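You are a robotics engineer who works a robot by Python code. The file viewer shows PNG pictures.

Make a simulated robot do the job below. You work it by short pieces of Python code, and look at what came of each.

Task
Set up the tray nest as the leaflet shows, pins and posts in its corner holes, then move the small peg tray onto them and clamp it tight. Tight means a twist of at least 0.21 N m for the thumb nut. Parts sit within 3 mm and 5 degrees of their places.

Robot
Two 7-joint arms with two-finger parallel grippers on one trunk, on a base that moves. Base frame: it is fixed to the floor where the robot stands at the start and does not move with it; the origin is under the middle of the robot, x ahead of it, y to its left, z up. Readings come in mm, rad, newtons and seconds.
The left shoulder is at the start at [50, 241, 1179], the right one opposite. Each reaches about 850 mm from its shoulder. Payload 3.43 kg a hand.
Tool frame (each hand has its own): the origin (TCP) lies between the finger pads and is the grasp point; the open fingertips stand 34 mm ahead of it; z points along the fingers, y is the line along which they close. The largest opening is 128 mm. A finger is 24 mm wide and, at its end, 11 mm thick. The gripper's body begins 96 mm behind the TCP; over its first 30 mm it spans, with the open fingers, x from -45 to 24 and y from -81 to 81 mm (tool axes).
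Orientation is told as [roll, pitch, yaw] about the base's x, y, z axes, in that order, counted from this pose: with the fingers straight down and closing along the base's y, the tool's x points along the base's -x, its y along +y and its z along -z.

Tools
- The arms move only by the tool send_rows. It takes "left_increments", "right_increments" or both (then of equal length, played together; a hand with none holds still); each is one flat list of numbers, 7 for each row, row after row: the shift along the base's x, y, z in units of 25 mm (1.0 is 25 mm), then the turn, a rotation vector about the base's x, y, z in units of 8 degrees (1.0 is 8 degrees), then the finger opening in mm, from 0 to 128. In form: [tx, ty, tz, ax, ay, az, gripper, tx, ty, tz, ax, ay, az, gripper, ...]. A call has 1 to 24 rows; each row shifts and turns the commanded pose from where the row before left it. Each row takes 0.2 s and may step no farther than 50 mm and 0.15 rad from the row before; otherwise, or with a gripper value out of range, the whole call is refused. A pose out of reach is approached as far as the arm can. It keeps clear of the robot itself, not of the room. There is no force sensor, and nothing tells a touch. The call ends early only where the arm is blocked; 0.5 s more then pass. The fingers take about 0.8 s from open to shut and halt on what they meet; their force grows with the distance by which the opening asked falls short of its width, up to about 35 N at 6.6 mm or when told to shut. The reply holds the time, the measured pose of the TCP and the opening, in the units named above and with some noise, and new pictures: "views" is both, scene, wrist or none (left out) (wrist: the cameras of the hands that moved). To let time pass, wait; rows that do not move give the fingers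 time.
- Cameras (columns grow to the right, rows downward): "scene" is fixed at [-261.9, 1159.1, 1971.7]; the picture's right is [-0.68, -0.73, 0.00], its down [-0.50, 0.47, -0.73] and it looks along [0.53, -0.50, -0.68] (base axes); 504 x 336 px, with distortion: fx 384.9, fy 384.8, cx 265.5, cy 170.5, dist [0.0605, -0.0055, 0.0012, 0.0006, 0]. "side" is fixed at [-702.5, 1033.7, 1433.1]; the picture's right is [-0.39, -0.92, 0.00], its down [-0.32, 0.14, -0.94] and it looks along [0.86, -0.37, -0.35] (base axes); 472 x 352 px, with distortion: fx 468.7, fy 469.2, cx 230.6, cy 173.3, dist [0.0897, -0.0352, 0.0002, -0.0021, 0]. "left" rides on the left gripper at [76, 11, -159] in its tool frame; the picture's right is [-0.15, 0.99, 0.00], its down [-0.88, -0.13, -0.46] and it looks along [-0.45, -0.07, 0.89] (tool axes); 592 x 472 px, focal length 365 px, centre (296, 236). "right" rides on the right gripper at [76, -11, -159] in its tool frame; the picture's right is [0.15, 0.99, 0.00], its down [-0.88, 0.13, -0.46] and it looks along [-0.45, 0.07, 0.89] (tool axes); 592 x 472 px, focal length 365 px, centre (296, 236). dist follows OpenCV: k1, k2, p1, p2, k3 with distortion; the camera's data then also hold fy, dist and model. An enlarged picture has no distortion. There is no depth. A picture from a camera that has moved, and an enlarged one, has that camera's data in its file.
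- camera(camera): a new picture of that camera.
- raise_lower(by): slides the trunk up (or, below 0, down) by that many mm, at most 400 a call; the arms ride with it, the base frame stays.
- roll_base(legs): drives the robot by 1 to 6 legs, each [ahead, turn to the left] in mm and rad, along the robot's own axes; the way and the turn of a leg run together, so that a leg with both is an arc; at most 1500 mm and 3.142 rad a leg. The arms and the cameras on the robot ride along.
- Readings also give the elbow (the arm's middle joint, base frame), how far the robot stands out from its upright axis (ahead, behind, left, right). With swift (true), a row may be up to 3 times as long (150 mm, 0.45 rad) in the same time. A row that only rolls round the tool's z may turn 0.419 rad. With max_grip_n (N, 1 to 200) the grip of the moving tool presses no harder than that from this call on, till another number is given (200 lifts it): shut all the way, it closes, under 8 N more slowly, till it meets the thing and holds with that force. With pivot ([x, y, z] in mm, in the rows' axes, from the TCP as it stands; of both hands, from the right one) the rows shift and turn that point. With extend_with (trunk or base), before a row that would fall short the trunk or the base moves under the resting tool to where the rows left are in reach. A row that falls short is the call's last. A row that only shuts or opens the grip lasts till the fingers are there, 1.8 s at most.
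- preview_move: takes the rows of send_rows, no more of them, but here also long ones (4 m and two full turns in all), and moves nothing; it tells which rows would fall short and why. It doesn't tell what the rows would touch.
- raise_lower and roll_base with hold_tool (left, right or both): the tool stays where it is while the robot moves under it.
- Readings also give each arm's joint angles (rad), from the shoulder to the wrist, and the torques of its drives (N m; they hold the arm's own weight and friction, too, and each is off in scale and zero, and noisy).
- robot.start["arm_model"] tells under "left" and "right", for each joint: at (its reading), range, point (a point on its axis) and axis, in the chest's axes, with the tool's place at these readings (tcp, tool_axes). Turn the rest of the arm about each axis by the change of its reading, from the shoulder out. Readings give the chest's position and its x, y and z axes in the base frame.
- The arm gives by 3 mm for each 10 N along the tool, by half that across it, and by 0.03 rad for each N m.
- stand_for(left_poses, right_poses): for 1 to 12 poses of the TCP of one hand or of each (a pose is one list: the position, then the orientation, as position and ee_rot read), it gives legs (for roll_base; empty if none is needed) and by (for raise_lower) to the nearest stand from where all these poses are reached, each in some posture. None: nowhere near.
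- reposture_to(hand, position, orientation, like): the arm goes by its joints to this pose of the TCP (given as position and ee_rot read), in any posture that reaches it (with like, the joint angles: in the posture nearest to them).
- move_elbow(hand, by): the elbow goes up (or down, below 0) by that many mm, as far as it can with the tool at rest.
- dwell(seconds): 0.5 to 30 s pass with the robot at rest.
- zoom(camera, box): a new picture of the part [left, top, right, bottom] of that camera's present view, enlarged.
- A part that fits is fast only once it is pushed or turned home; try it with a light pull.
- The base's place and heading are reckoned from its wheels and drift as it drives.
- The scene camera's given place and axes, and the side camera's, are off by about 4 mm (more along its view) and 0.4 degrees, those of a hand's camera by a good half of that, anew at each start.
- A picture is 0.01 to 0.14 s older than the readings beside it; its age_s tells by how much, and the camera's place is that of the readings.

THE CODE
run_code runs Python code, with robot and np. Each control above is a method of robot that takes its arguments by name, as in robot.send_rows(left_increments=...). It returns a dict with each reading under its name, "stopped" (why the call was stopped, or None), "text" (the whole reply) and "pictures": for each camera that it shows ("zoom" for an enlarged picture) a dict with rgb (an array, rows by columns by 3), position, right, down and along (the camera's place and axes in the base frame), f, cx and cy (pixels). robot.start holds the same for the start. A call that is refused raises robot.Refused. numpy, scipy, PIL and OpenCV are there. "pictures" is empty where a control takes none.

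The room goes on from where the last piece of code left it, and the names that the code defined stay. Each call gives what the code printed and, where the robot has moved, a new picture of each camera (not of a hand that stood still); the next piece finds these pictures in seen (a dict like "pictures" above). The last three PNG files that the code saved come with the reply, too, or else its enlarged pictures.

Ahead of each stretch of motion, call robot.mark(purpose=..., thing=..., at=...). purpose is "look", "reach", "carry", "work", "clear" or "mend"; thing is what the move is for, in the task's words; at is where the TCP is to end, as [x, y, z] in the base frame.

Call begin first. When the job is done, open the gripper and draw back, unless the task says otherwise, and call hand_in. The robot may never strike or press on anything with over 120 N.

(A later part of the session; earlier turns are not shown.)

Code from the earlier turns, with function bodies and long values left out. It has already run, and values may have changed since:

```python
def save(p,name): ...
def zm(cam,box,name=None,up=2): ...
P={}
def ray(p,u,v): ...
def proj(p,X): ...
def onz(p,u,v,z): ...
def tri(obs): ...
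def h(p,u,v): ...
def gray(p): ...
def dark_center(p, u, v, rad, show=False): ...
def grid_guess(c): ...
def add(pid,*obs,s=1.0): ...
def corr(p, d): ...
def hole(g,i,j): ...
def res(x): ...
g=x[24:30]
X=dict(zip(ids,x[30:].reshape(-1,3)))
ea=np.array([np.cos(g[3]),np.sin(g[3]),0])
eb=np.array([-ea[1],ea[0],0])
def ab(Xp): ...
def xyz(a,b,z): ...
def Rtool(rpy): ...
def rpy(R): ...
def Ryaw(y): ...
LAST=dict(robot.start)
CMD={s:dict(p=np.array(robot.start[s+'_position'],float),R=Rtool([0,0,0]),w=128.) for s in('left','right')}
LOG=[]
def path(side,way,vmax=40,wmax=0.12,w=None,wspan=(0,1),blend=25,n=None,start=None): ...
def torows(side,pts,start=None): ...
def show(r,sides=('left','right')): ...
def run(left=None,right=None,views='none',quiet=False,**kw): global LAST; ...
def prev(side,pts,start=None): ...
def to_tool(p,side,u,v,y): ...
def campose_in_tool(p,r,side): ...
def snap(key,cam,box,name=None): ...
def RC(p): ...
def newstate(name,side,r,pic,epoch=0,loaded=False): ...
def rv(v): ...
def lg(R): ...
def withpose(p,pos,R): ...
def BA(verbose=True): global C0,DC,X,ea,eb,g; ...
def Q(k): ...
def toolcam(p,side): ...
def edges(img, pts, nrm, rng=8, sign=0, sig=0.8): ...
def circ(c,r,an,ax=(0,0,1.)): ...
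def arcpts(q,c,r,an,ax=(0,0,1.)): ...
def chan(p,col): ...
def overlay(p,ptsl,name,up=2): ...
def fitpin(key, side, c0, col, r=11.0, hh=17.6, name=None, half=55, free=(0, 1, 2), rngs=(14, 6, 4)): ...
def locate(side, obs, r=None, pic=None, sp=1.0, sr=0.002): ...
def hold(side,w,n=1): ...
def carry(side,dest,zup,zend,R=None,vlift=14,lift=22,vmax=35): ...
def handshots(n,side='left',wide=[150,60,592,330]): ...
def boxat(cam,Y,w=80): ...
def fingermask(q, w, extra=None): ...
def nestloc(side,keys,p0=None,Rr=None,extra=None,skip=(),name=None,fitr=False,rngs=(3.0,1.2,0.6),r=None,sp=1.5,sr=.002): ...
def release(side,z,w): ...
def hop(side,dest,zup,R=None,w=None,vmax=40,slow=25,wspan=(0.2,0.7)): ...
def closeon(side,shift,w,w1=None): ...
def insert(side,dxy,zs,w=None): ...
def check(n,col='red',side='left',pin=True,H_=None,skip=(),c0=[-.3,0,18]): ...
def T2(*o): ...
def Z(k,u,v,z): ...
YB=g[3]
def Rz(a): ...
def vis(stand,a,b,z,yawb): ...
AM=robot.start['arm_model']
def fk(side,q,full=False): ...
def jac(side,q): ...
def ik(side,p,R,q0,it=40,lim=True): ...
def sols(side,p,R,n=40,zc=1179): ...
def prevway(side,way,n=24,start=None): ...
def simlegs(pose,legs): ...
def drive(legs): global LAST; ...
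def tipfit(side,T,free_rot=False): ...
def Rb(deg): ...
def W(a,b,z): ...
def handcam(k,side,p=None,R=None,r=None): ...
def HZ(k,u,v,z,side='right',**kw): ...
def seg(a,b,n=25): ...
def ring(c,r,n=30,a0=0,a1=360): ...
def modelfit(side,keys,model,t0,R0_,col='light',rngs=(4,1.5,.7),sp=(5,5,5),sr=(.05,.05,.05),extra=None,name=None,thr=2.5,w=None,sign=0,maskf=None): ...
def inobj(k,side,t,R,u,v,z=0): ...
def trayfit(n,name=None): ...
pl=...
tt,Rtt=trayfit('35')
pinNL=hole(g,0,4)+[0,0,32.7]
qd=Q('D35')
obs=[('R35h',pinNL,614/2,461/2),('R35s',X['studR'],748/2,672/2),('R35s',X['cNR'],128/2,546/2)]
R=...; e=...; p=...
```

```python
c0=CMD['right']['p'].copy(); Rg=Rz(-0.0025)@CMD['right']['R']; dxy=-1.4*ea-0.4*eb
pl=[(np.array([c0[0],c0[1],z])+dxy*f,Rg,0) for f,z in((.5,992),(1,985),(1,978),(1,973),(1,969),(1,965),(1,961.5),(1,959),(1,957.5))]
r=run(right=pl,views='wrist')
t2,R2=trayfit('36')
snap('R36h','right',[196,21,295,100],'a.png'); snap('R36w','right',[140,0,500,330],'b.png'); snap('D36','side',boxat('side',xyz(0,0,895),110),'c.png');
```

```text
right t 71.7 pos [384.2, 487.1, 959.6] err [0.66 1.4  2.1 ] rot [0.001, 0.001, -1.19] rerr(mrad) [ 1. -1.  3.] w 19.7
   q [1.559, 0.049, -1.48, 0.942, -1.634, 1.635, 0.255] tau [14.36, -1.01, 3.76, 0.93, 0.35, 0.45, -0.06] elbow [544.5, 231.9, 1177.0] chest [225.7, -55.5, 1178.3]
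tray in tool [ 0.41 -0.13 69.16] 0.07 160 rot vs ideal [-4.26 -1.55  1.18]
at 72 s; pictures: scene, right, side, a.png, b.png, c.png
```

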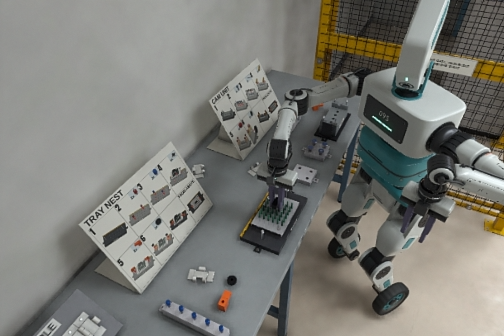

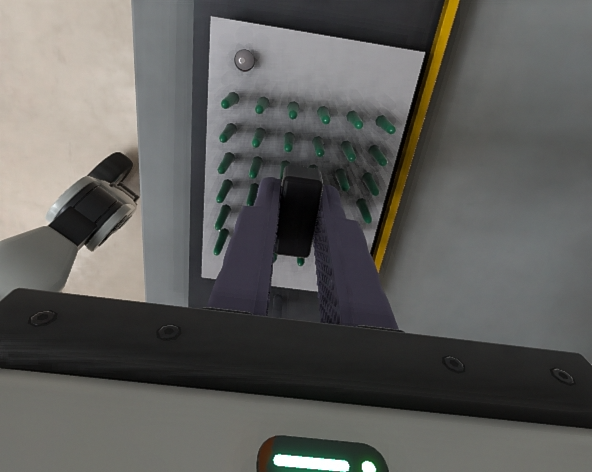

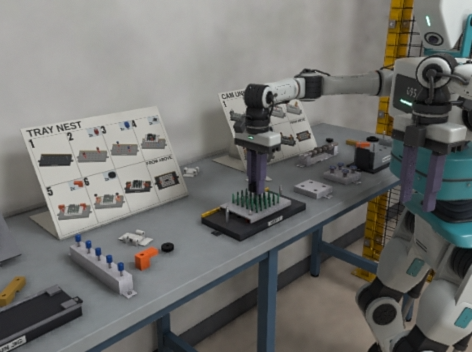

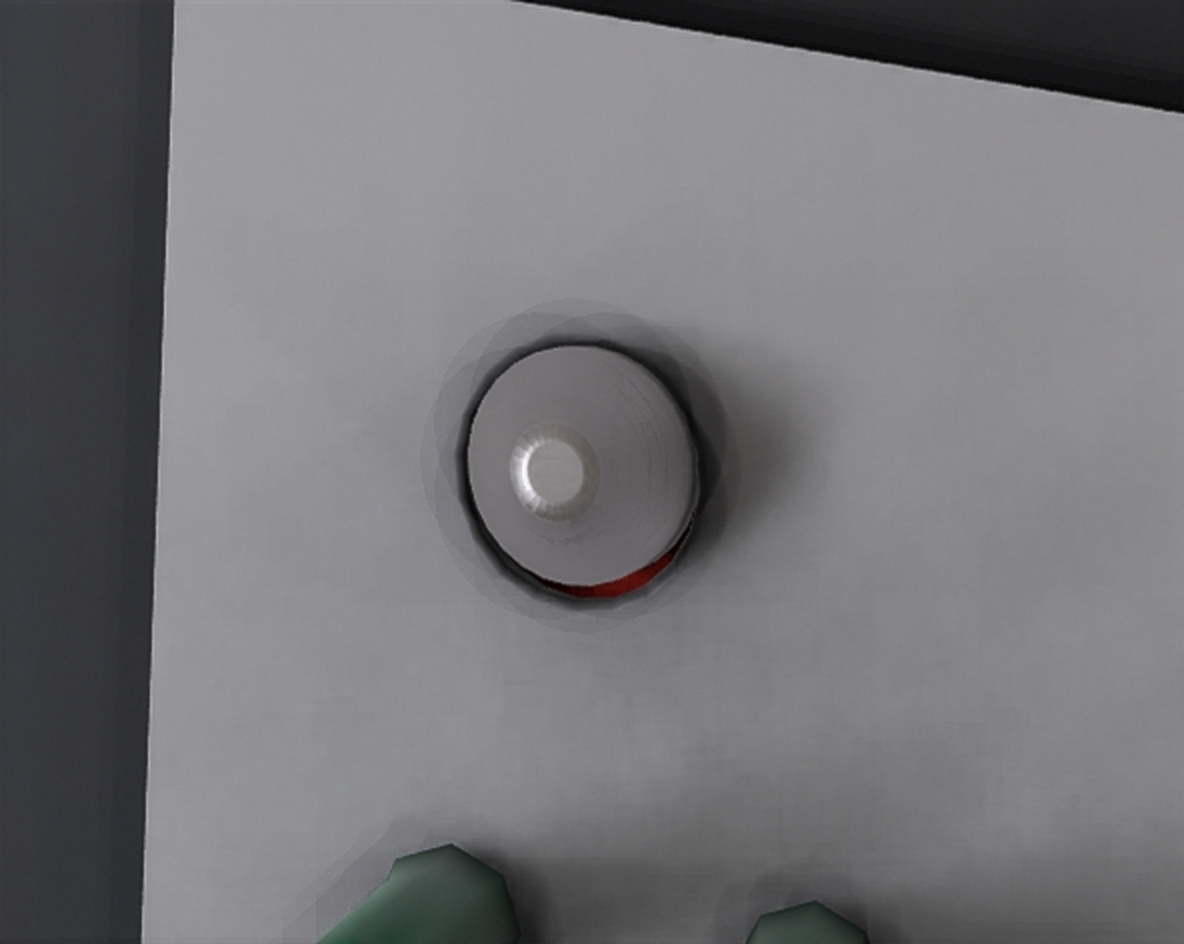

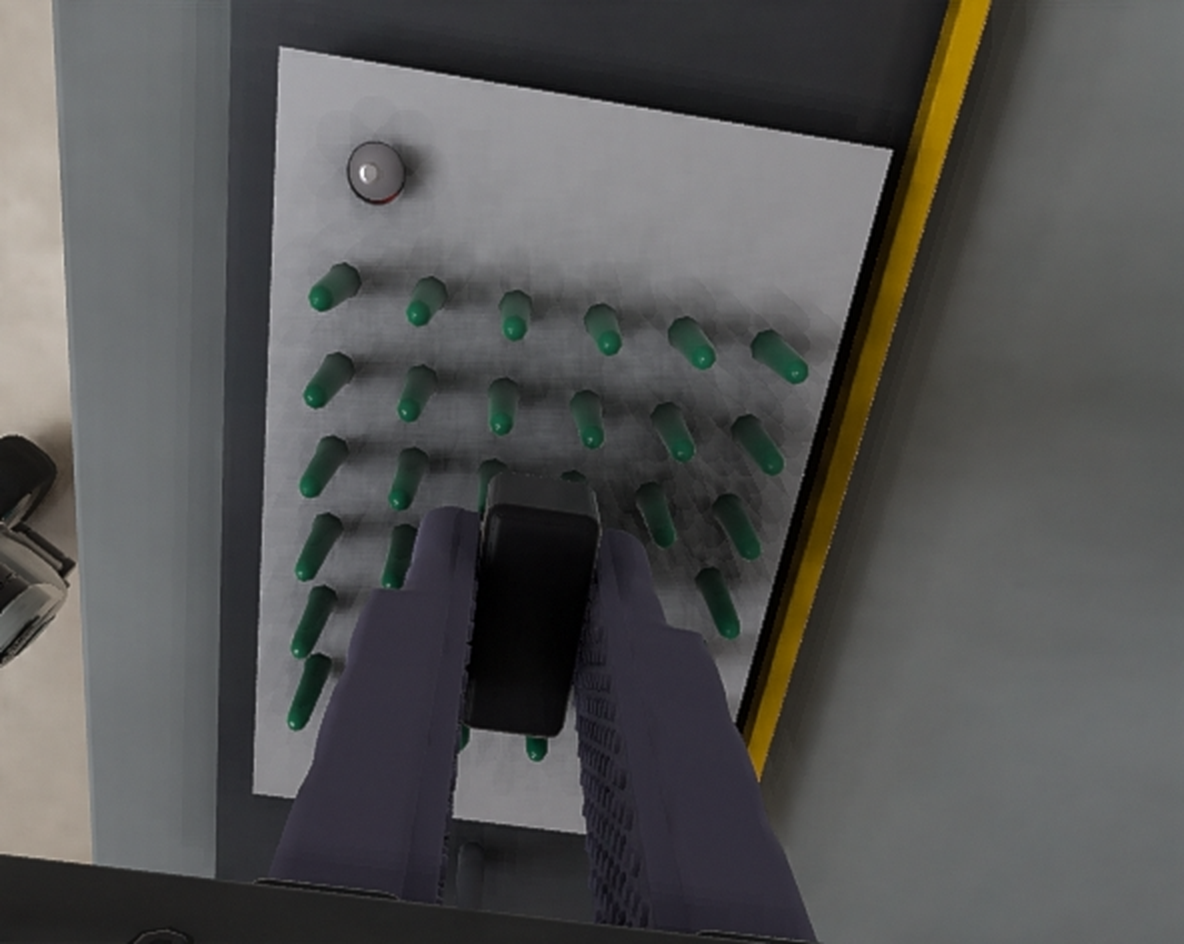

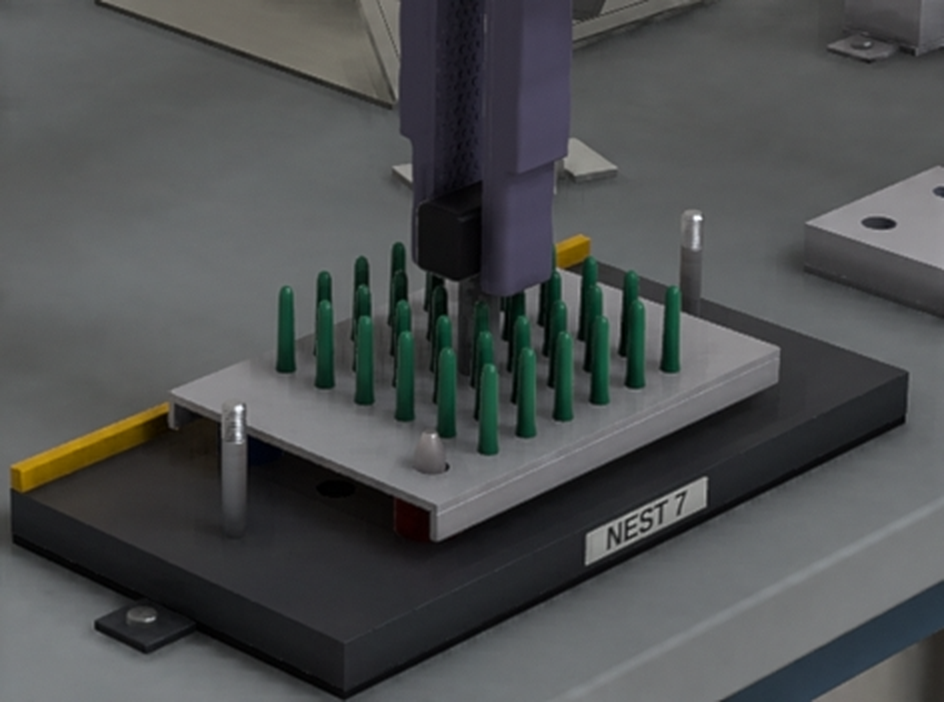

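```python
c0=CMD['right']['p'].copy()
robot.mark(purpose='clear',thing='small peg tray',at=[float(c0[0]),float(c0[1]),1010.])
r=run(right=[(c0+[0,0,2.2],CMD['right']['R'],0),(c0+[0,0,2.2],CMD['right']['R'],36)])
c0=CMD['right']['p'].copy()
robot.mark(purpose='reach',thing='right clamp',at=[float(v) for v in W(115,-756.5,895)])
pl=path('right',[(c0+[0,0,68],None),(W(130,-400,1025),Rb(-115)),(W(115,-756.5,1005),Rb(-142)),(W(115,-756.5,945),None)],vmax=44,blend=35,n=24)
print(prev('right',pl),max(np.linalg.norm(pl[i+1][0]-pl[i][0]) for i in range(23))); print(np.array([ab(q[0]) for q in pl])[[0,1,2,3,4,-4,-3,-2,-1]])
r=run(right=pl,views='wrist')
P['R37']=r['pictures']['right']; snap('R37a','right',[220,130,400,275],'a.png'); snap('S37','scene',boxat('scene',xyz(0,0,890),100),'b.png'); snap('D37','side',boxat('side',xyz(0,0,895),110),'c.png');
```

```text
right t 72.4 pos [383.2, 487.0, 958.5] err [-0.34  1.3  -1.2 ] rot [0.001, 0.001, -1.19] rerr(mrad) [ 1. -1.  3.] w 35.7
   q [1.557, 0.049, -1.482, 0.941, -1.634, 1.634, 0.255] tau [16.78, -0.19, 4.94, 1.04, 0.01, -0.18, -0.08] elbow [544.8, 234.1, 1177.5] chest [225.9, -55.6, 1178.1]
right hand would fall short: row 21, 22, 23 (row 21: joint 2, 6 at its end (1 is at the shoulder); short by 17.0 mm and 0.017 rad; another posture of the arm reaches the last pose; with extend_with the robot looks for a place from which the rows are in reach) 40.76954887213264
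[[  -2.1   -0.6  971.9]
 [  -1.8   -1.6 1003.5]
 [   4.1  -19.4 1025.3]
 [  16.1  -56.  1027.3]
 [  28.9  -94.7 1027.1]
 [ 115.4 -729.4 1005.8]
 [ 114.4 -752.8  987.1]
 [ 114.3 -755.7  957.2]
 [ 114.3 -755.7  945. ]]
!!! t: 77.1
left_position: [-46.5, 336.0, 1068.8]
left_ee_rot: [0.002, -0.002, 1.697]
left_width: 44.8
left_joint angles: [-0.431, 1.714, 0.84, 2.203, 1.92, -1.813, 1.14]
left_joint torques: [5.23, 9.14, 5.11, -2.42, 0.05, -0.01, -0.06]
left_elbow: [-279.6, 164.9, 1225.5]
right_position: [754.9, -131.4, 1007.1]
right_ee_rot: [-0.001, 0.001, -2.047]
right_width: 35.7
right_joint angles: [1.833, 2.566, -1.344, 2.251, -1.508, 1.997, -0.103]
right_joint torques: [-4.76, -3.4, 4.34, 0.17, 0.02, 0.04, -0.11]
right_elbow: [587.0, -350.7, 1118.3]
right hand out of reach, approached as far as the arm can: row 21 (row 21: joint 2, 6 at its end (1 is at the shoulder); short by 17.0 mm and 0.017 rad)
right joints allow a turn about the tool's z of: [2.967, -2.793]
trunk travel left (down, up): [-351.0, 50.0]
robot x, y, heading: [227.6, -58.5, 1.317]
stands out: [358.0, 280.0, 612.0, 601.0]
chest position: [225.7, -55.4, 1178.7]
chest axes: [[0.2519, 0.9678, 0.0], [-0.9678, 0.2519, -0.0003], [-0.0003, 0.0001, 1.0]]
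right t 77.1 pos [754.9, -131.4, 1007.1] err [-14.83  42.13  62.1 ] rot [-0.001, 0.001, -2.047] rerr(mrad) [ 1.  0. 54.] w 35.7
   q [1.833, 2.566, -1.344, 2.251, -1.508, 1.997, -0.103] tau [-4.76, -3.4, 4.34, 0.17, 0.02, 0.04, -0.11] elbow [587.0, -350.7, 1118.3] chest [225.7, -55.4, 1178.7]
at 77 s; pictures: scene, right, side, a.png, b.png, c.png
```

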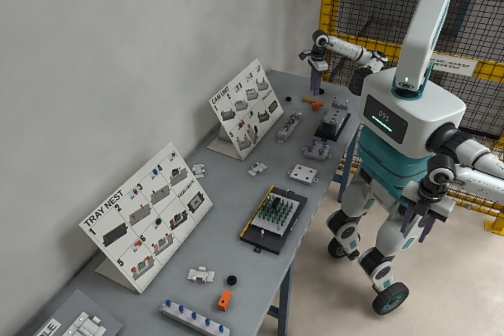

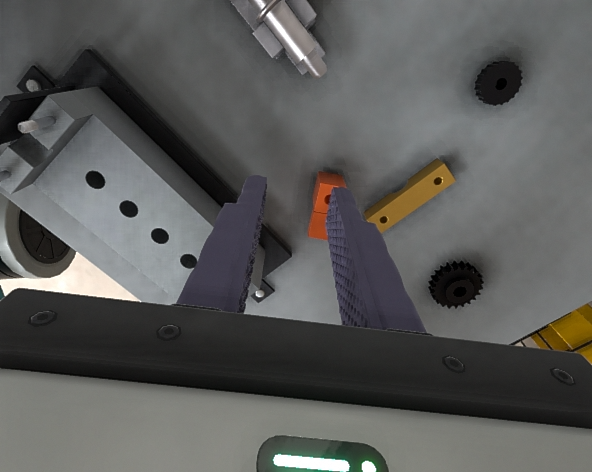

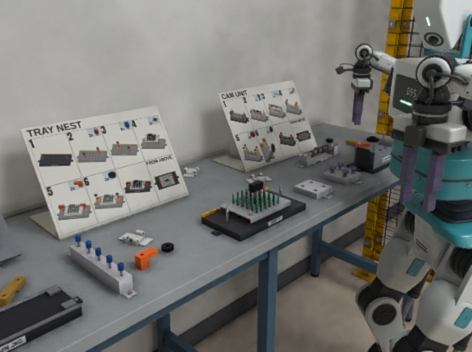

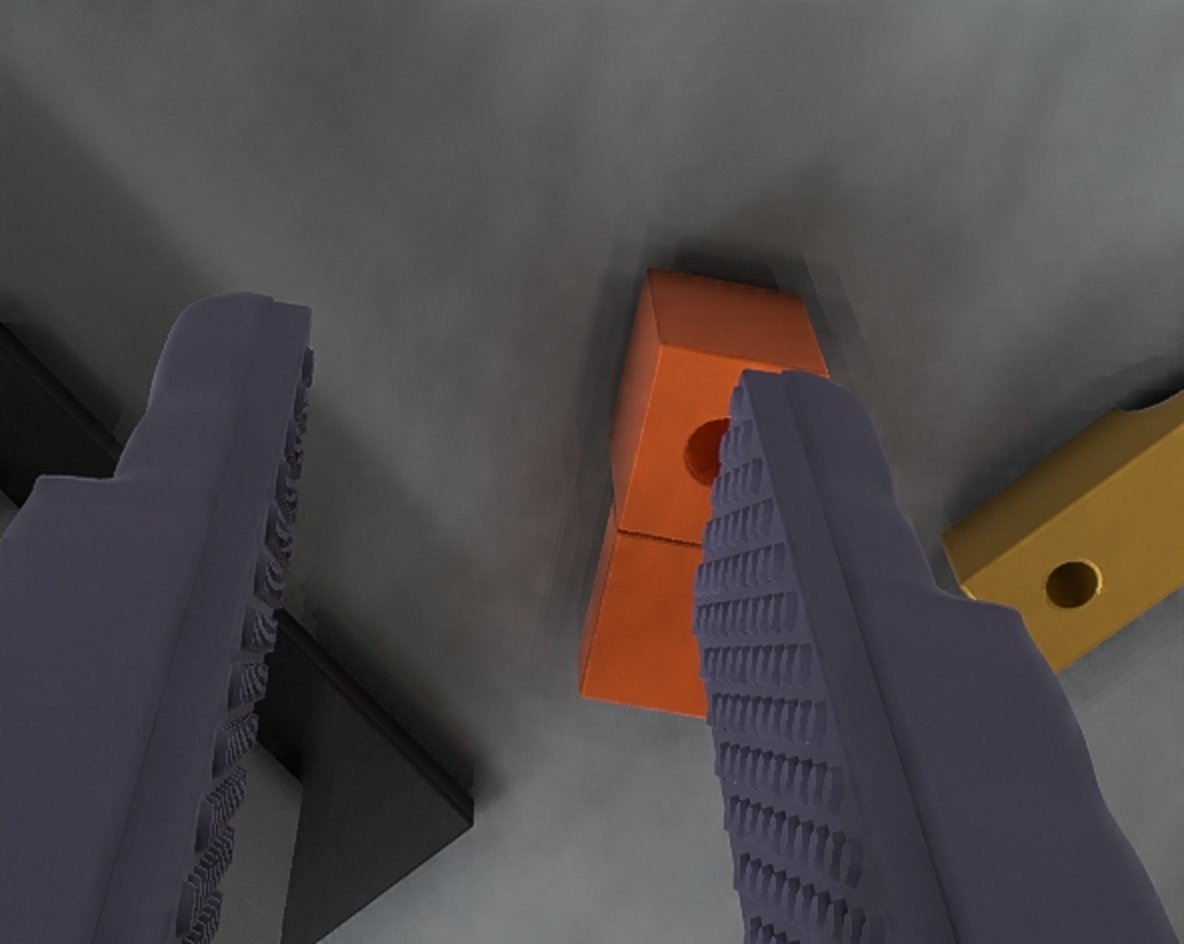

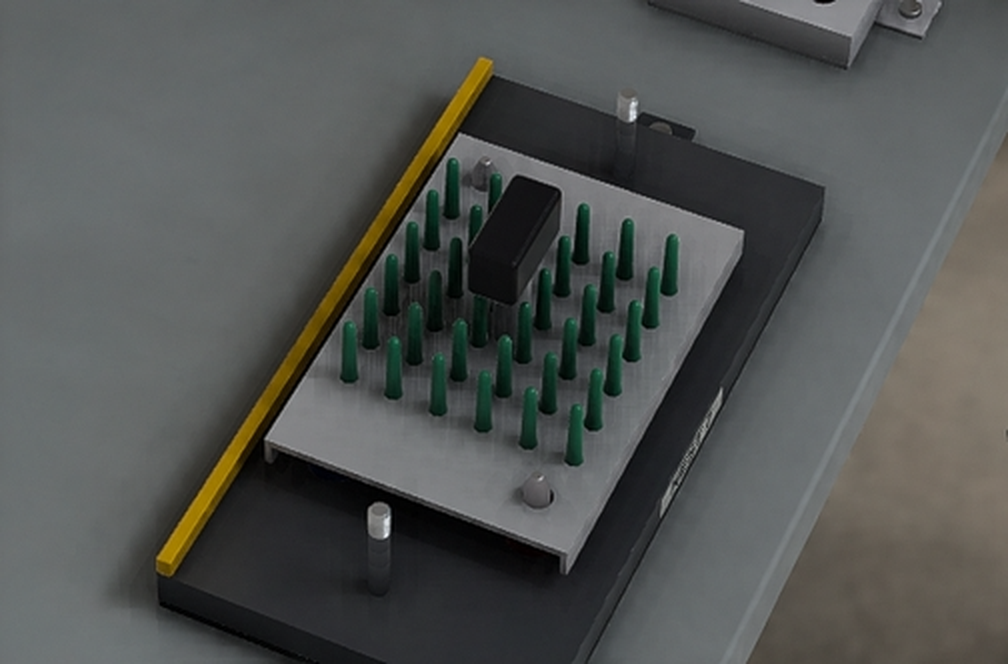

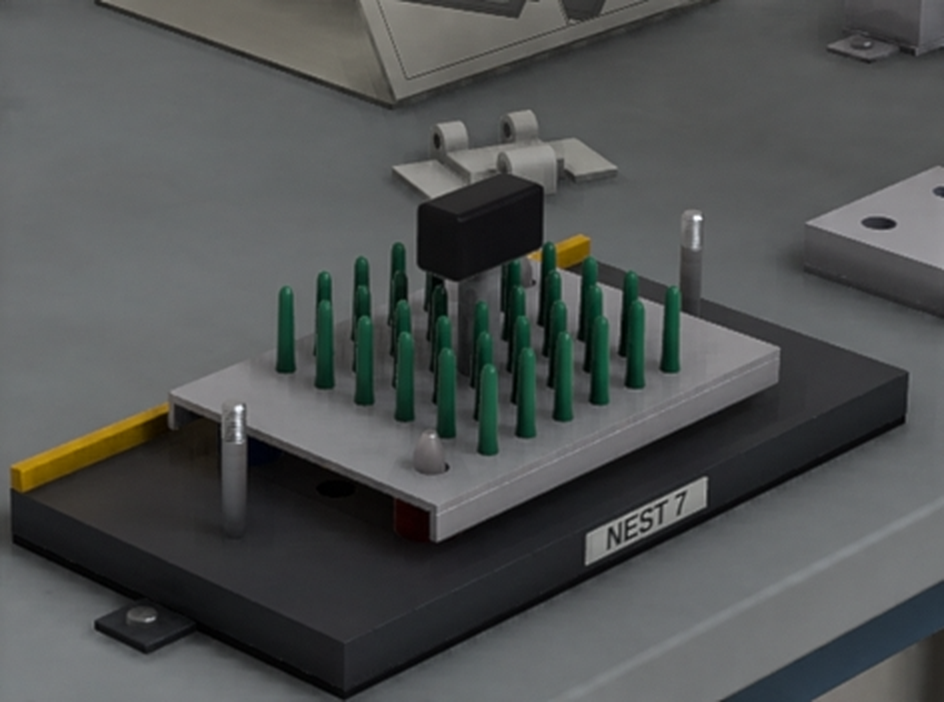

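```python
print(robot.preview_move(right_increments=[0,0,0,0,0,0,36])['text'])
print('row21',pl[20][0],'now',LAST['right_position'])
CMD['right']=dict(p=np.array(LAST['right_position'])+[0.5,-0.5,1.0],R=Ryaw(-2.048),w=36)
print('clamp top',[HZ('R37a',u,v,883) for u,v in((662,343),(828,373),(619,530),(582,695),(706,717),(685,452))])
print('clamp bottom',[HZ('R37a',u,v,850) for u,v in((648,268),(800,295))])
print('cap',[HZ('R37a',u,v,z) for u,v,z in((942,538,850),(963,588,868),(1060,670,868))])
snap('R37n','right',[450,40,550,120],None); u,v,_,_=dark_center(P['R37n'],*(proj(handcam('R37n','right'),xyz(271,-773,864.5))),40); print('nut',HZ('R37n',u*2,v*2,864.5))
for zs in([975,950,920,895],[960,895]):
    way=[(W(115,-757,z),Rb(-142)) for z in zs]; print(prevway('right',way))
print(prevway('right',[(W(115,-745,985),Rb(-140)),(W(115,-757,950),Rb(-142)),(W(115,-757,895),Rb(-142)),(W(115,-757,940),Rb(-142)),(W(170,-720,1000),Rb(-120)),(W(170,-500,1020),Rb(-40)),(W(80,-250,1010),Rb(50)),(W(0,-112,990),Rb(90)),(W(0,-112,915),Rb(90))]))
```

```text
every row is in reach
row21 [ 761.1  -148.72 1005.78] now [754.9, -131.4, 1007.1]
clamp top [array([ 118.7, -738.9,  883. ]), array([ 132.1, -755.6,  883. ]), array([  98.5, -755.1,  883. ]), array([  79.5, -770.5,  883. ]), array([  90.1, -784. ,  883. ]), array([ 111.8, -752.2,  883. ])]
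clamp bottom [array([ 118.4, -739.2,  850. ]), array([ 132. , -755.8,  850. ])]
cap [array([ 125.5, -798.3,  850. ]), array([ 125.6, -798.1,  868. ]), array([ 128.6, -817.3,  868. ])]
nut [ 270.7 -772.6  864.5]
right hand would fall short: row 1, 2, 3, 4 (row 1: joint 2, 6 at its end (1 is at the shoulder); short by 54.0 mm and 0.052 rad; another posture of the arm reaches the last pose; )
right hand would fall short: row 1, 2 (row 1: joint 2, 6 at its end (1 is at the shoulder); short by 64.0 mm and 0.052 rad; another posture of the arm reaches the last pose; )
right hand would fall short: row 1, 2, 3, 4, 5 (row 1: joint 2, 6 at its end (1 is at the shoulder); short by 38.0 mm and 0.017 rad; another posture of the arm reaches the last pose; )
at 77 s; pictures: scene, side, 290_zoom.png
```

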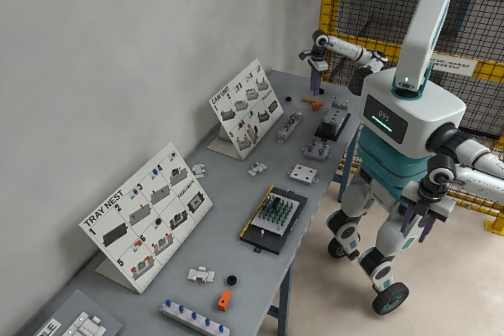

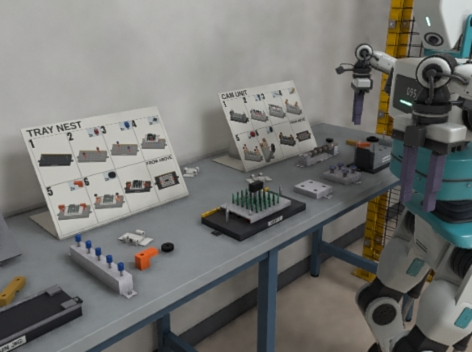

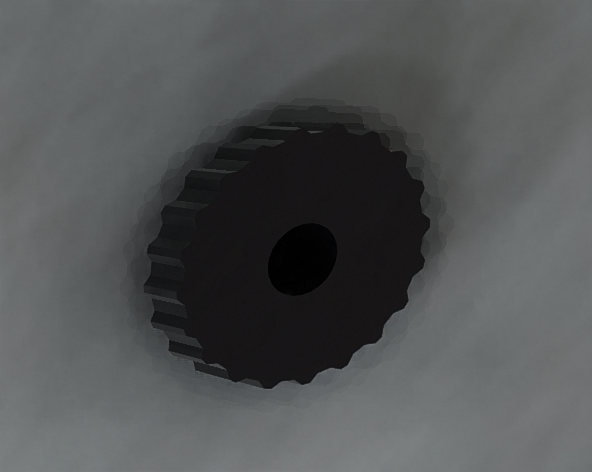

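```python
def tochest(p,R,r=None):
    r=r or LAST; A=np.array(r['chest axes']).T; U,_,Vt=np.linalg.svd(A); A=U@Vt
    return A.T@(p-np.array(r['chest position'])),A.T@R
def swivel(side,p,R,q0,steps=40,ds=.08):
    pc,Rc=tochest(p,R); q,ok=ik(side,pc,Rc,q0,lim=False); out={0:q.copy()}
    for sg in(1,-1):
        qq=q.copy(); n0=None
        for k in range(1,steps):
            _,_,J,_=jac(side,qq); n=np.linalg.svd(J)[2][-1]
            if n0 is None: n=n*sg*np.sign(n[0])
            elif n@n0<0: n=-n
            n0=n; qq,_=ik(side,pc,Rc,qq+n*ds,lim=False); out[sg*k]=qq.copy()
    rg=np.array(AM[side]['range'])
    return np.array([np.r_[k,out[k],fk(side,out[k],True)[2][3][2]+LAST['chest position'][2],np.min(np.minimum(out[k]-rg[:,0],rg[:,1]-out[k]))] for k in sorted(out)])
q0=LAST['right_joint angles']
print(swivel('right',np.array(LAST['right_position']),Rtool(LAST['right_ee_rot']),q0)[::4])
print(swivel('right',W(115,-757,895),Rb(-142),q0,steps=50)[::4])
```

```text
[[ -39.      0.04    2.89   -1.53    2.26   -0.08    0.63   -1.24 1473.3    -0.32]
 [ -35.      0.16    2.88   -1.5     2.26   -0.3     0.66   -1.04 1469.22   -0.31]
 [ -31.      0.29    2.87   -1.47    2.26   -0.5     0.71   -0.85 1459.67   -0.3 ]
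 [ -27.      0.44    2.85   -1.43    2.26   -0.7     0.79   -0.67 1442.8    -0.28]
 [ -23.      0.61    2.82   -1.4     2.26   -0.88    0.91   -0.51 1416.3    -0.26]
 [ -19.      0.8     2.79   -1.37    2.26   -1.03    1.07   -0.38 1378.85   -0.22]
 [ -15.      1.01    2.75   -1.34    2.26   -1.16    1.25   -0.28 1331.31   -0.18]
 [ -11.      1.22    2.7    -1.33    2.26   -1.27    1.44   -0.21 1276.46   -0.14]
 [  -7.      1.44    2.65   -1.32    2.26   -1.36    1.64   -0.15 1217.96   -0.09]
 [  -3.      1.66    2.6    -1.33    2.26   -1.45    1.84   -0.12 1159.57   -0.04]
 [   1.      1.89    2.56   -1.35    2.26   -1.53    2.05   -0.1  1104.7    -0.04]
 [   5.      2.12    2.52   -1.38    2.26   -1.62    2.24   -0.1  1056.23   -0.24]
 [   9.      2.35    2.49   -1.42    2.26   -1.72    2.44   -0.13 1016.46   -0.43]
 [  13.      2.57    2.47   -1.47    2.26   -1.85    2.61   -0.19  987.13   -0.6 ]
 [  17.      2.75    2.45   -1.51    2.26   -2.02    2.75   -0.31  968.98   -0.74]
 [  21.      2.89    2.45   -1.55    2.26   -2.23    2.84   -0.48  959.83   -0.84]
 [  25.      2.99    2.45   -1.57    2.26   -2.46    2.9    -0.68  955.59   -0.89]
 [  29.      3.06    2.45   -1.59    2.26   -2.69    2.93   -0.89  953.58   -0.92]
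 [  33.      3.12    2.45   -1.6     2.26   -2.91    2.94   -1.1   952.67   -0.94]
 [  37.      3.17    2.45   -1.61    2.26   -3.14    2.95   -1.32  952.42   -0.94]]
[[ -49.     -0.01    2.47   -1.67    2.17    0.24    0.32   -1.6  1410.      0.09]
 [ -45.      0.07    2.48   -1.68    2.17    0.01    0.31   -1.39 1410.71    0.08]
 [ -41.      0.14    2.49   -1.69    2.17   -0.22    0.32   -1.18 1410.09    0.08]
 [ -37.      0.23    2.5    -1.71    2.17   -0.45    0.34   -0.98 1407.94    0.07]
 [ -33.      0.33    2.51   -1.72    2.17   -0.68    0.38   -0.78 1403.4     0.06]
 [ -29.      0.45    2.53   -1.74    2.17   -0.9     0.46   -0.6  1394.58    0.04]
 [ -25.      0.61    2.55   -1.75    2.17   -1.1     0.57   -0.44 1378.17    0.02]
 [ -21.      0.8     2.58   -1.76    2.17   -1.26    0.73   -0.34 1350.84   -0.01]
 [ -17.      1.01    2.61   -1.77    2.17   -1.4     0.91   -0.28 1311.84   -0.05]
 [ -13.      1.23    2.65   -1.77    2.17   -1.51    1.11   -0.25 1263.02   -0.09]
 [  -9.      1.45    2.69   -1.75    2.17   -1.61    1.32   -0.25 1207.34   -0.13]
 [  -5.      1.67    2.73   -1.73    2.17   -1.71    1.52   -0.27 1148.25   -0.16]
 [  -1.      1.89    2.76   -1.7     2.17   -1.82    1.73   -0.31 1089.47   -0.19]
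 [   3.      2.1     2.78   -1.67    2.17   -1.94    1.92   -0.37 1034.81   -0.21]
 [   7.      2.3     2.79   -1.63    2.17   -2.07    2.1    -0.46  987.83   -0.23]
 [  11.      2.49    2.8    -1.6     2.17   -2.23    2.25   -0.59  951.17   -0.25]
 [  15.      2.66    2.8    -1.56    2.17   -2.42    2.37   -0.74  925.5    -0.37]
 [  19.      2.81    2.8    -1.53    2.17   -2.62    2.46   -0.91  909.31   -0.45]
 [  23.      2.94    2.79   -1.51    2.17   -2.83    2.51   -1.11  900.21   -0.5 ]
 [  27.      3.06    2.78   -1.49    2.17   -3.05    2.53   -1.3   896.32   -0.52]
 [  31.      3.18    2.77   -1.46    2.17   -3.27    2.53   -1.5   896.73   -0.52]
 [  35.      3.3     2.76   -1.44    2.17   -3.49    2.5    -1.7   901.54   -0.63]
 [  39.      3.44    2.74   -1.43    2.17   -3.7     2.44   -1.89  911.82   -0.84]
 [  43.      3.59    2.72   -1.41    2.17   -3.9     2.35   -2.06  929.59   -1.04]
 [  47.      3.77    2.69   -1.39    2.17   -4.08    2.23   -2.2   957.07   -1.22]]
at 77 s; pictures: none, as the robot has not moved
```

```python
robot.mark(purpose='reach',thing='right clamp',at=[float(v) for v in W(115,-757,895)])
old=np.array(LAST['robot x, y, heading']); r=robot.roll_base(legs=[[0,-0.245]],hold_tool='right'); LAST=r; LOG.append(r); print(r['text'])
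new=np.array(r['robot x, y, heading']); Rd=Rz(new[2]-old[2])
CMD['left']['p']=Rd@(CMD['left']['p']-[old[0],old[1],0])+[new[0],new[1],0]; CMD['left']['R']=Rd@CMD['left']['R']
show(r)
```

```text
t: 79.9
left_position: [59.6, 388.5, 1068.7]
left_ee_rot: [0.002, -0.006, 1.446]
left_width: 44.8
left_joint angles: [-0.421, 1.719, 0.831, 2.201, 1.923, -1.81, 1.136]
left_joint torques: [5.69, 9.27, 5.16, -2.49, 0.07, -0.08, -0.06]
left_elbow: [-211.8, 283.3, 1225.5]
right_position: [755.7, -133.6, 1008.1]
right_ee_rot: [0.001, -0.001, -2.045]
right_width: 35.7
right_joint angles: [1.803, 2.14, -1.447, 2.241, -1.47, 1.901, 0.084]
right_joint torques: [-0.42, -3.07, 5.0, -0.47, -0.02, -0.16, -0.15]
right_elbow: [628.9, -388.7, 1146.9]
trunk travel left (down, up): [-348.0, 53.0]
robot x, y, heading: [223.9, -58.0, 1.069]
stands out: [358.0, 280.0, 612.0, 571.0]
chest position: [225.6, -55.4, 1178.1]
chest axes: [[0.4799, 0.8773, 0.0], [-0.8773, 0.4799, -0.0001], [-0.0001, 0.0001, 1.0]]
left t 79.9 pos [59.6, 388.5, 1068.7] err [ 3.98 -0.77 -1.3 ] rot [0.002, -0.006, 1.446] rerr(mrad) [6. 1. 2.] w 44.8
   q [-0.421, 1.719, 0.831, 2.201, 1.923, -1.81, 1.136] tau [5.69, 9.27, 5.16, -2.49, 0.07, -0.08, -0.06] elbow [-211.8, 283.3, 1225.5] chest [225.6, -55.4, 1178.1]
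right t 79.9 pos [755.7, -133.6, 1008.1] err [ 0.3 -1.7  0. ] rot [0.001, -0.001, -2.045] rerr(mrad) [-1. -0.  3.] w 35.7
   q [1.803, 2.14, -1.447, 2.241, -1.47, 1.901, 0.084] tau [-0.42, -3.07, 5.0, -0.47, -0.02, -0.16, -0.15] elbow [628.9, -388.7, 1146.9] chest [225.6, -55.4, 1178.1]
at 80 s; pictures: scene, left, side
```

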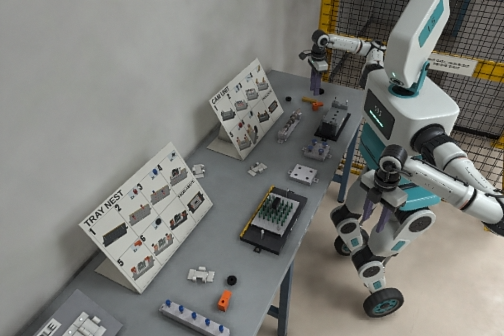

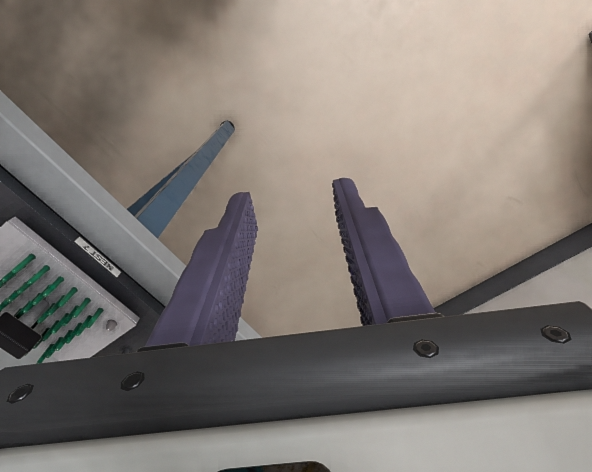

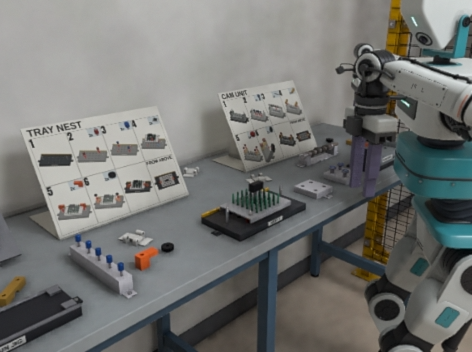

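```python
CMD['left']['p']+=[4.2,-0.6,0]
CMD['right']=dict(p=np.array(LAST['right_position'])+[0.3,0,0.8],R=Ryaw(-2.046),w=36)
snap('R38a','right',[220,130,400,275],'a.png')
print(prevway('right',[(W(115,-757,950),Rb(-141)),(W(115,-757,895),Rb(-141)),(W(115,-757,940),Rb(-141)),(W(150,-720,1000),Rb(-120)),(W(150,-500,1010),Rb(-40)),(W(80,-250,1000),Rb(50)),(W(0,-112,990),Rb(90)),(W(0,-112,915),Rb(90))]))
```

```text
every row is in reach
at 80 s; pictures: scene, side, a.png
```

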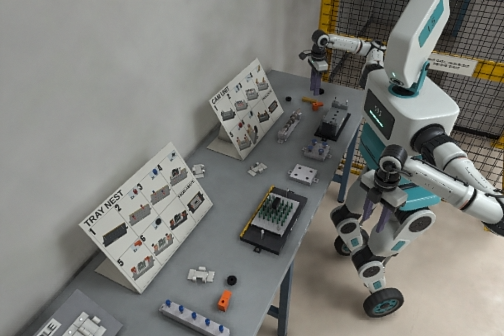

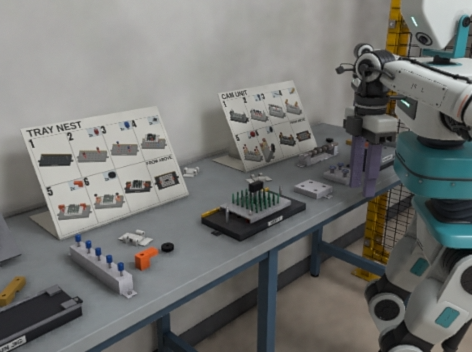

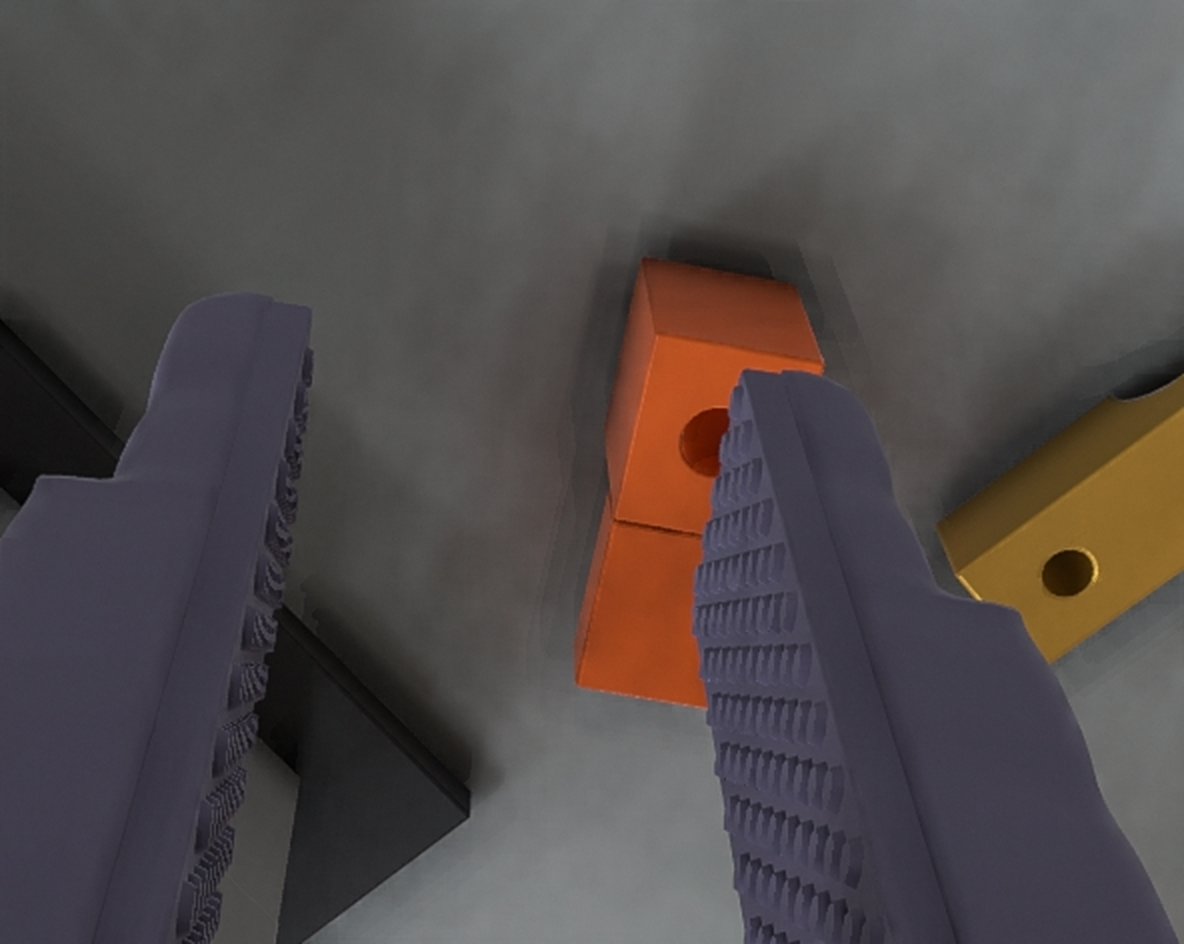

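```python
A1,A2,N1=[HZ('R38a',u,v,883) for u,v in((657,333),(823,363),(577,686))]
dirn=(N1-A1)/np.linalg.norm(N1-A1); ang=np.degrees(np.arctan2(dirn[1],dirn[0])); hc=(A1+A2)/2+13*dirn; print(A1,A2,N1,ang,hc)
c=W(hc[0],hc[1],894.5)+[0.3,0,0]
pl=path('right',[(c+[0,0,60],Rb(ang)),(c,None)],vmax=26,blend=15); t_=prev('right',pl); print(t_); assert 'short' not in t_
r=run(right=pl,views='wrist')
snap('R39a','right',[228,150,388,300],'a.png');
```

```text
[ 118.8 -740.5  883. ] [ 132.3 -757.2  883. ] [  79.5 -772.3  883. ] -141.02159013904338 [ 115.44 -757.03  883.  ]
every row is in reach
right t 81.8 pos [770.0, -173.6, 892.2] err [-0.64  0.25 -2.3 ] rot [0.0, -0.003, -2.081] rerr(mrad) [-3.  1.  3.] w 35.7
   q [1.637, 2.278, -1.784, 2.18, -1.7, 1.466, -0.077] tau [-1.62, -1.05, 5.49, 1.13, 0.02, -0.24, -0.04] elbow [588.5, -410.9, 1164.5] chest [225.3, -55.9, 1181.6]
at 82 s; pictures: scene, right, side, a.png
```

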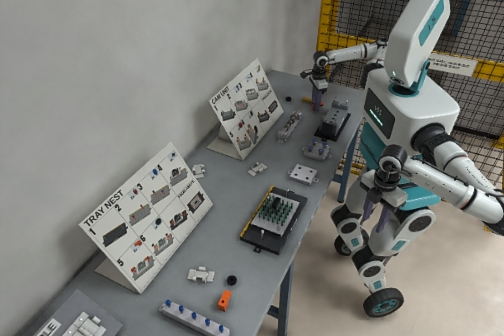

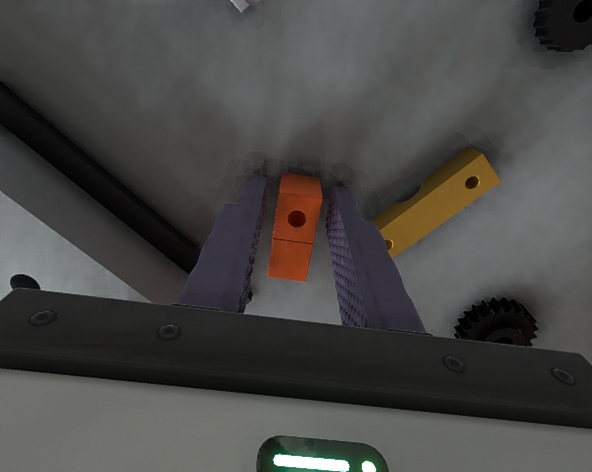

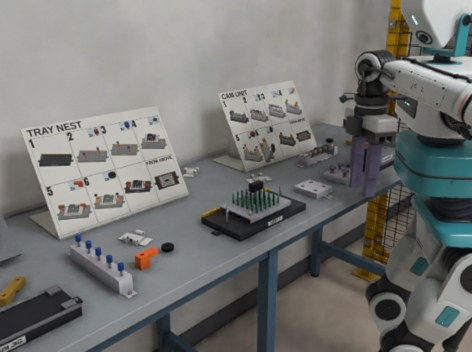

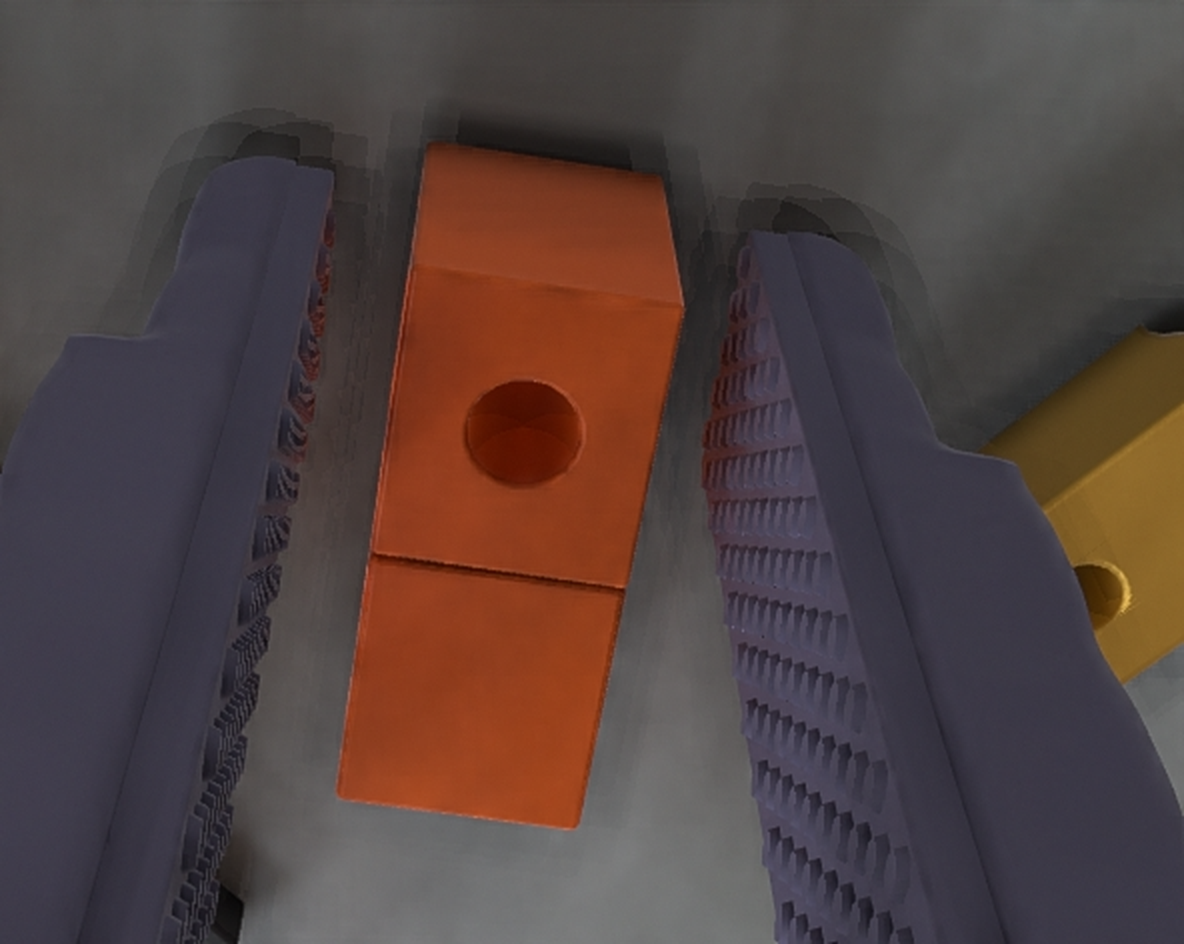

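```python
def TZ(k,side,u,v,z): return onz(toolcam(P[k],side),u/2,v/2,z).round(2)
for z in(10,): print([TZ('R39a','right',u,v,z) for u,v in((411,265),(684,304),(370,553),(627,589),(337,797),(579,829),(524.5,433),(464,430),(585,436))],[TZ('R39a','right',u,v,z+33) for u,v in((428,142),(661,177))])
r=run(right=hold('right',8,2),views='wrist')
snap('R40a','right',[228,150,388,300],'a.png');
```

```text
[array([ 13.01, -10.99,  10.  ]), array([12.91, 10.78, 10.  ]), array([-12.75, -11.23,  10.  ]), array([-12.99,  10.58,  10.  ]), array([-37.29, -11.3 ,  10.  ]), array([-37.52,  10.39,  10.  ]), array([ 0.  , -0.07, 10.  ]), array([-0.45, -4.97, 10.  ]), array([ 0.45,  4.84, 10.  ])] [array([ 12.77, -10.83,  43.  ]), array([12.59, 10.8 , 43.  ])]
right t 82.7 pos [770.0, -173.5, 892.0] err [-0.64  0.35 -2.5 ] rot [0.0, -0.003, -2.083] rerr(mrad) [-3.  1.  1.] w 21.4
   q [1.637, 2.278, -1.785, 2.18, -1.7, 1.464, -0.075] tau [-1.34, -0.71, 5.31, 0.64, 0.0, -0.06, -0.09] elbow [588.5, -410.9, 1164.5] chest [225.4, -55.8, 1181.6]
at 83 s; pictures: scene, right, side, a.png
```

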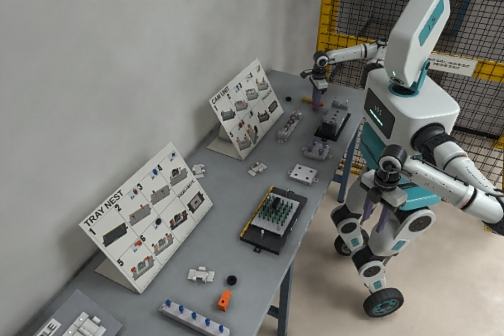

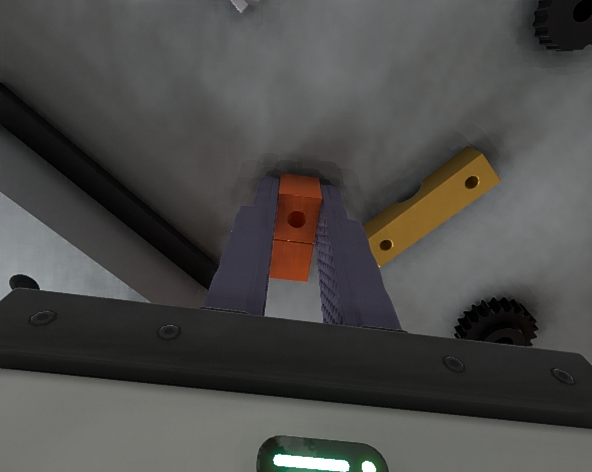

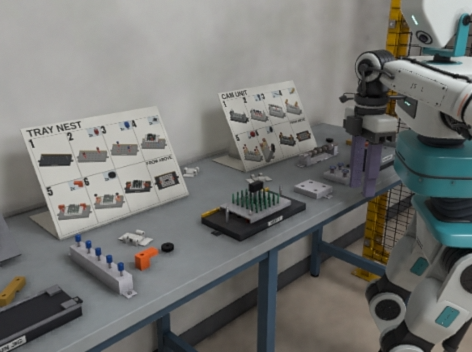

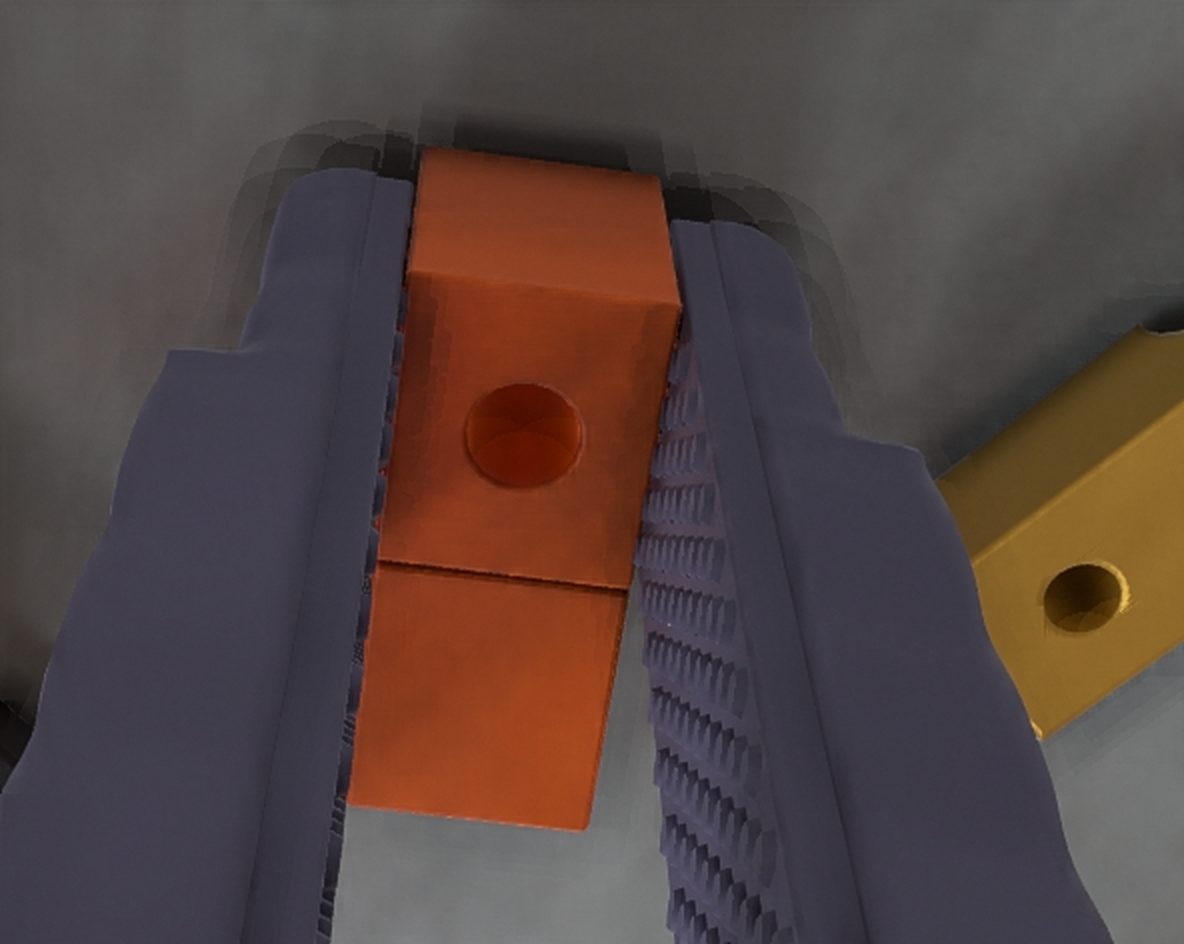

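```python
c0=CMD['right']['p'].copy()
robot.mark(purpose='carry',thing='right clamp onto the right stud',at=[float(v) for v in W(0,-111.7,913)])
pl=path('right',[(c0+[0,0,75],None),(W(135,-680,1010),Rb(-112)),(W(120,-420,1010),Rb(-5)),(W(0,-112.5,1000),Rb(90)),(W(0,-112.5,965),None)],vmax=42,wmax=.24,blend=30,n=24)
print(np.array([np.r_[ab(q[0]),np.degrees(rpy(q[1])[2]-YB)] for q in pl]))
t_=prev('right',pl); print(t_); assert 'short' not in t_
r=run(right=pl,views='wrist',swift=True)
snap('R41a','right',[228,120,388,300],'a.png'); snap('R41w','right',[100,60,520,330],'b.png'); snap('D41','side',boxat('side',xyz(0,-112,905),80),'c.png');
```

```text
[[ 115.   -756.3   906.1  -141.02]
 [ 115.   -756.3   936.9  -141.02]
 [ 117.3  -746.8   969.5  -139.07]
 [ 124.6  -717.8   989.7  -126.53]
 [ 131.6  -684.8  1005.   -113.98]
 [ 132.8  -653.3  1010.   -101.37]
 [ 131.   -622.6  1010.    -88.74]
 [ 129.2  -592.   1010.    -76.11]
 [ 127.5  -561.3  1010.    -63.48]
 [ 125.7  -530.6  1010.    -50.85]
 [ 123.9  -499.9  1010.    -38.22]
 [ 122.1  -469.2  1010.    -25.59]
 [ 120.3  -438.5  1010.    -12.97]
 [ 113.4  -405.6  1009.5    -0.9 ]
 [ 100.1  -370.   1008.4    10.19]
 [  86.   -334.1  1007.2    21.29]
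 [  72.   -298.2  1006.1    32.38]
 [  58.   -262.2  1004.9    43.48]
 [  44.   -226.3  1003.7    54.58]
 [  30.   -190.4  1002.6    65.67]
 [  16.   -154.5  1001.4    76.77]
 [   3.6  -122.7   995.9    87.86]
 [  -0.6  -112.1   976.1    90.  ]
 [  -0.7  -111.7   965.     90.  ]]
every row is in reach
right t 88.0 pos [424.4, 384.0, 964.0] err [-1.34  1.08 -1.  ] rot [0.0, 0.002, 1.948] rerr(mrad) [-2. -1.  0.] w 21.4
   q [1.545, 0.054, -1.47, 1.279, -1.623, 1.662, -2.8] tau [14.94, -0.24, 6.23, 0.39, -0.01, -0.15, -0.07] elbow [604.7, 145.7, 1173.5] chest [224.2, -55.8, 1180.2]
at 88 s; pictures: scene, right, side, a.png, b.png, c.png
```

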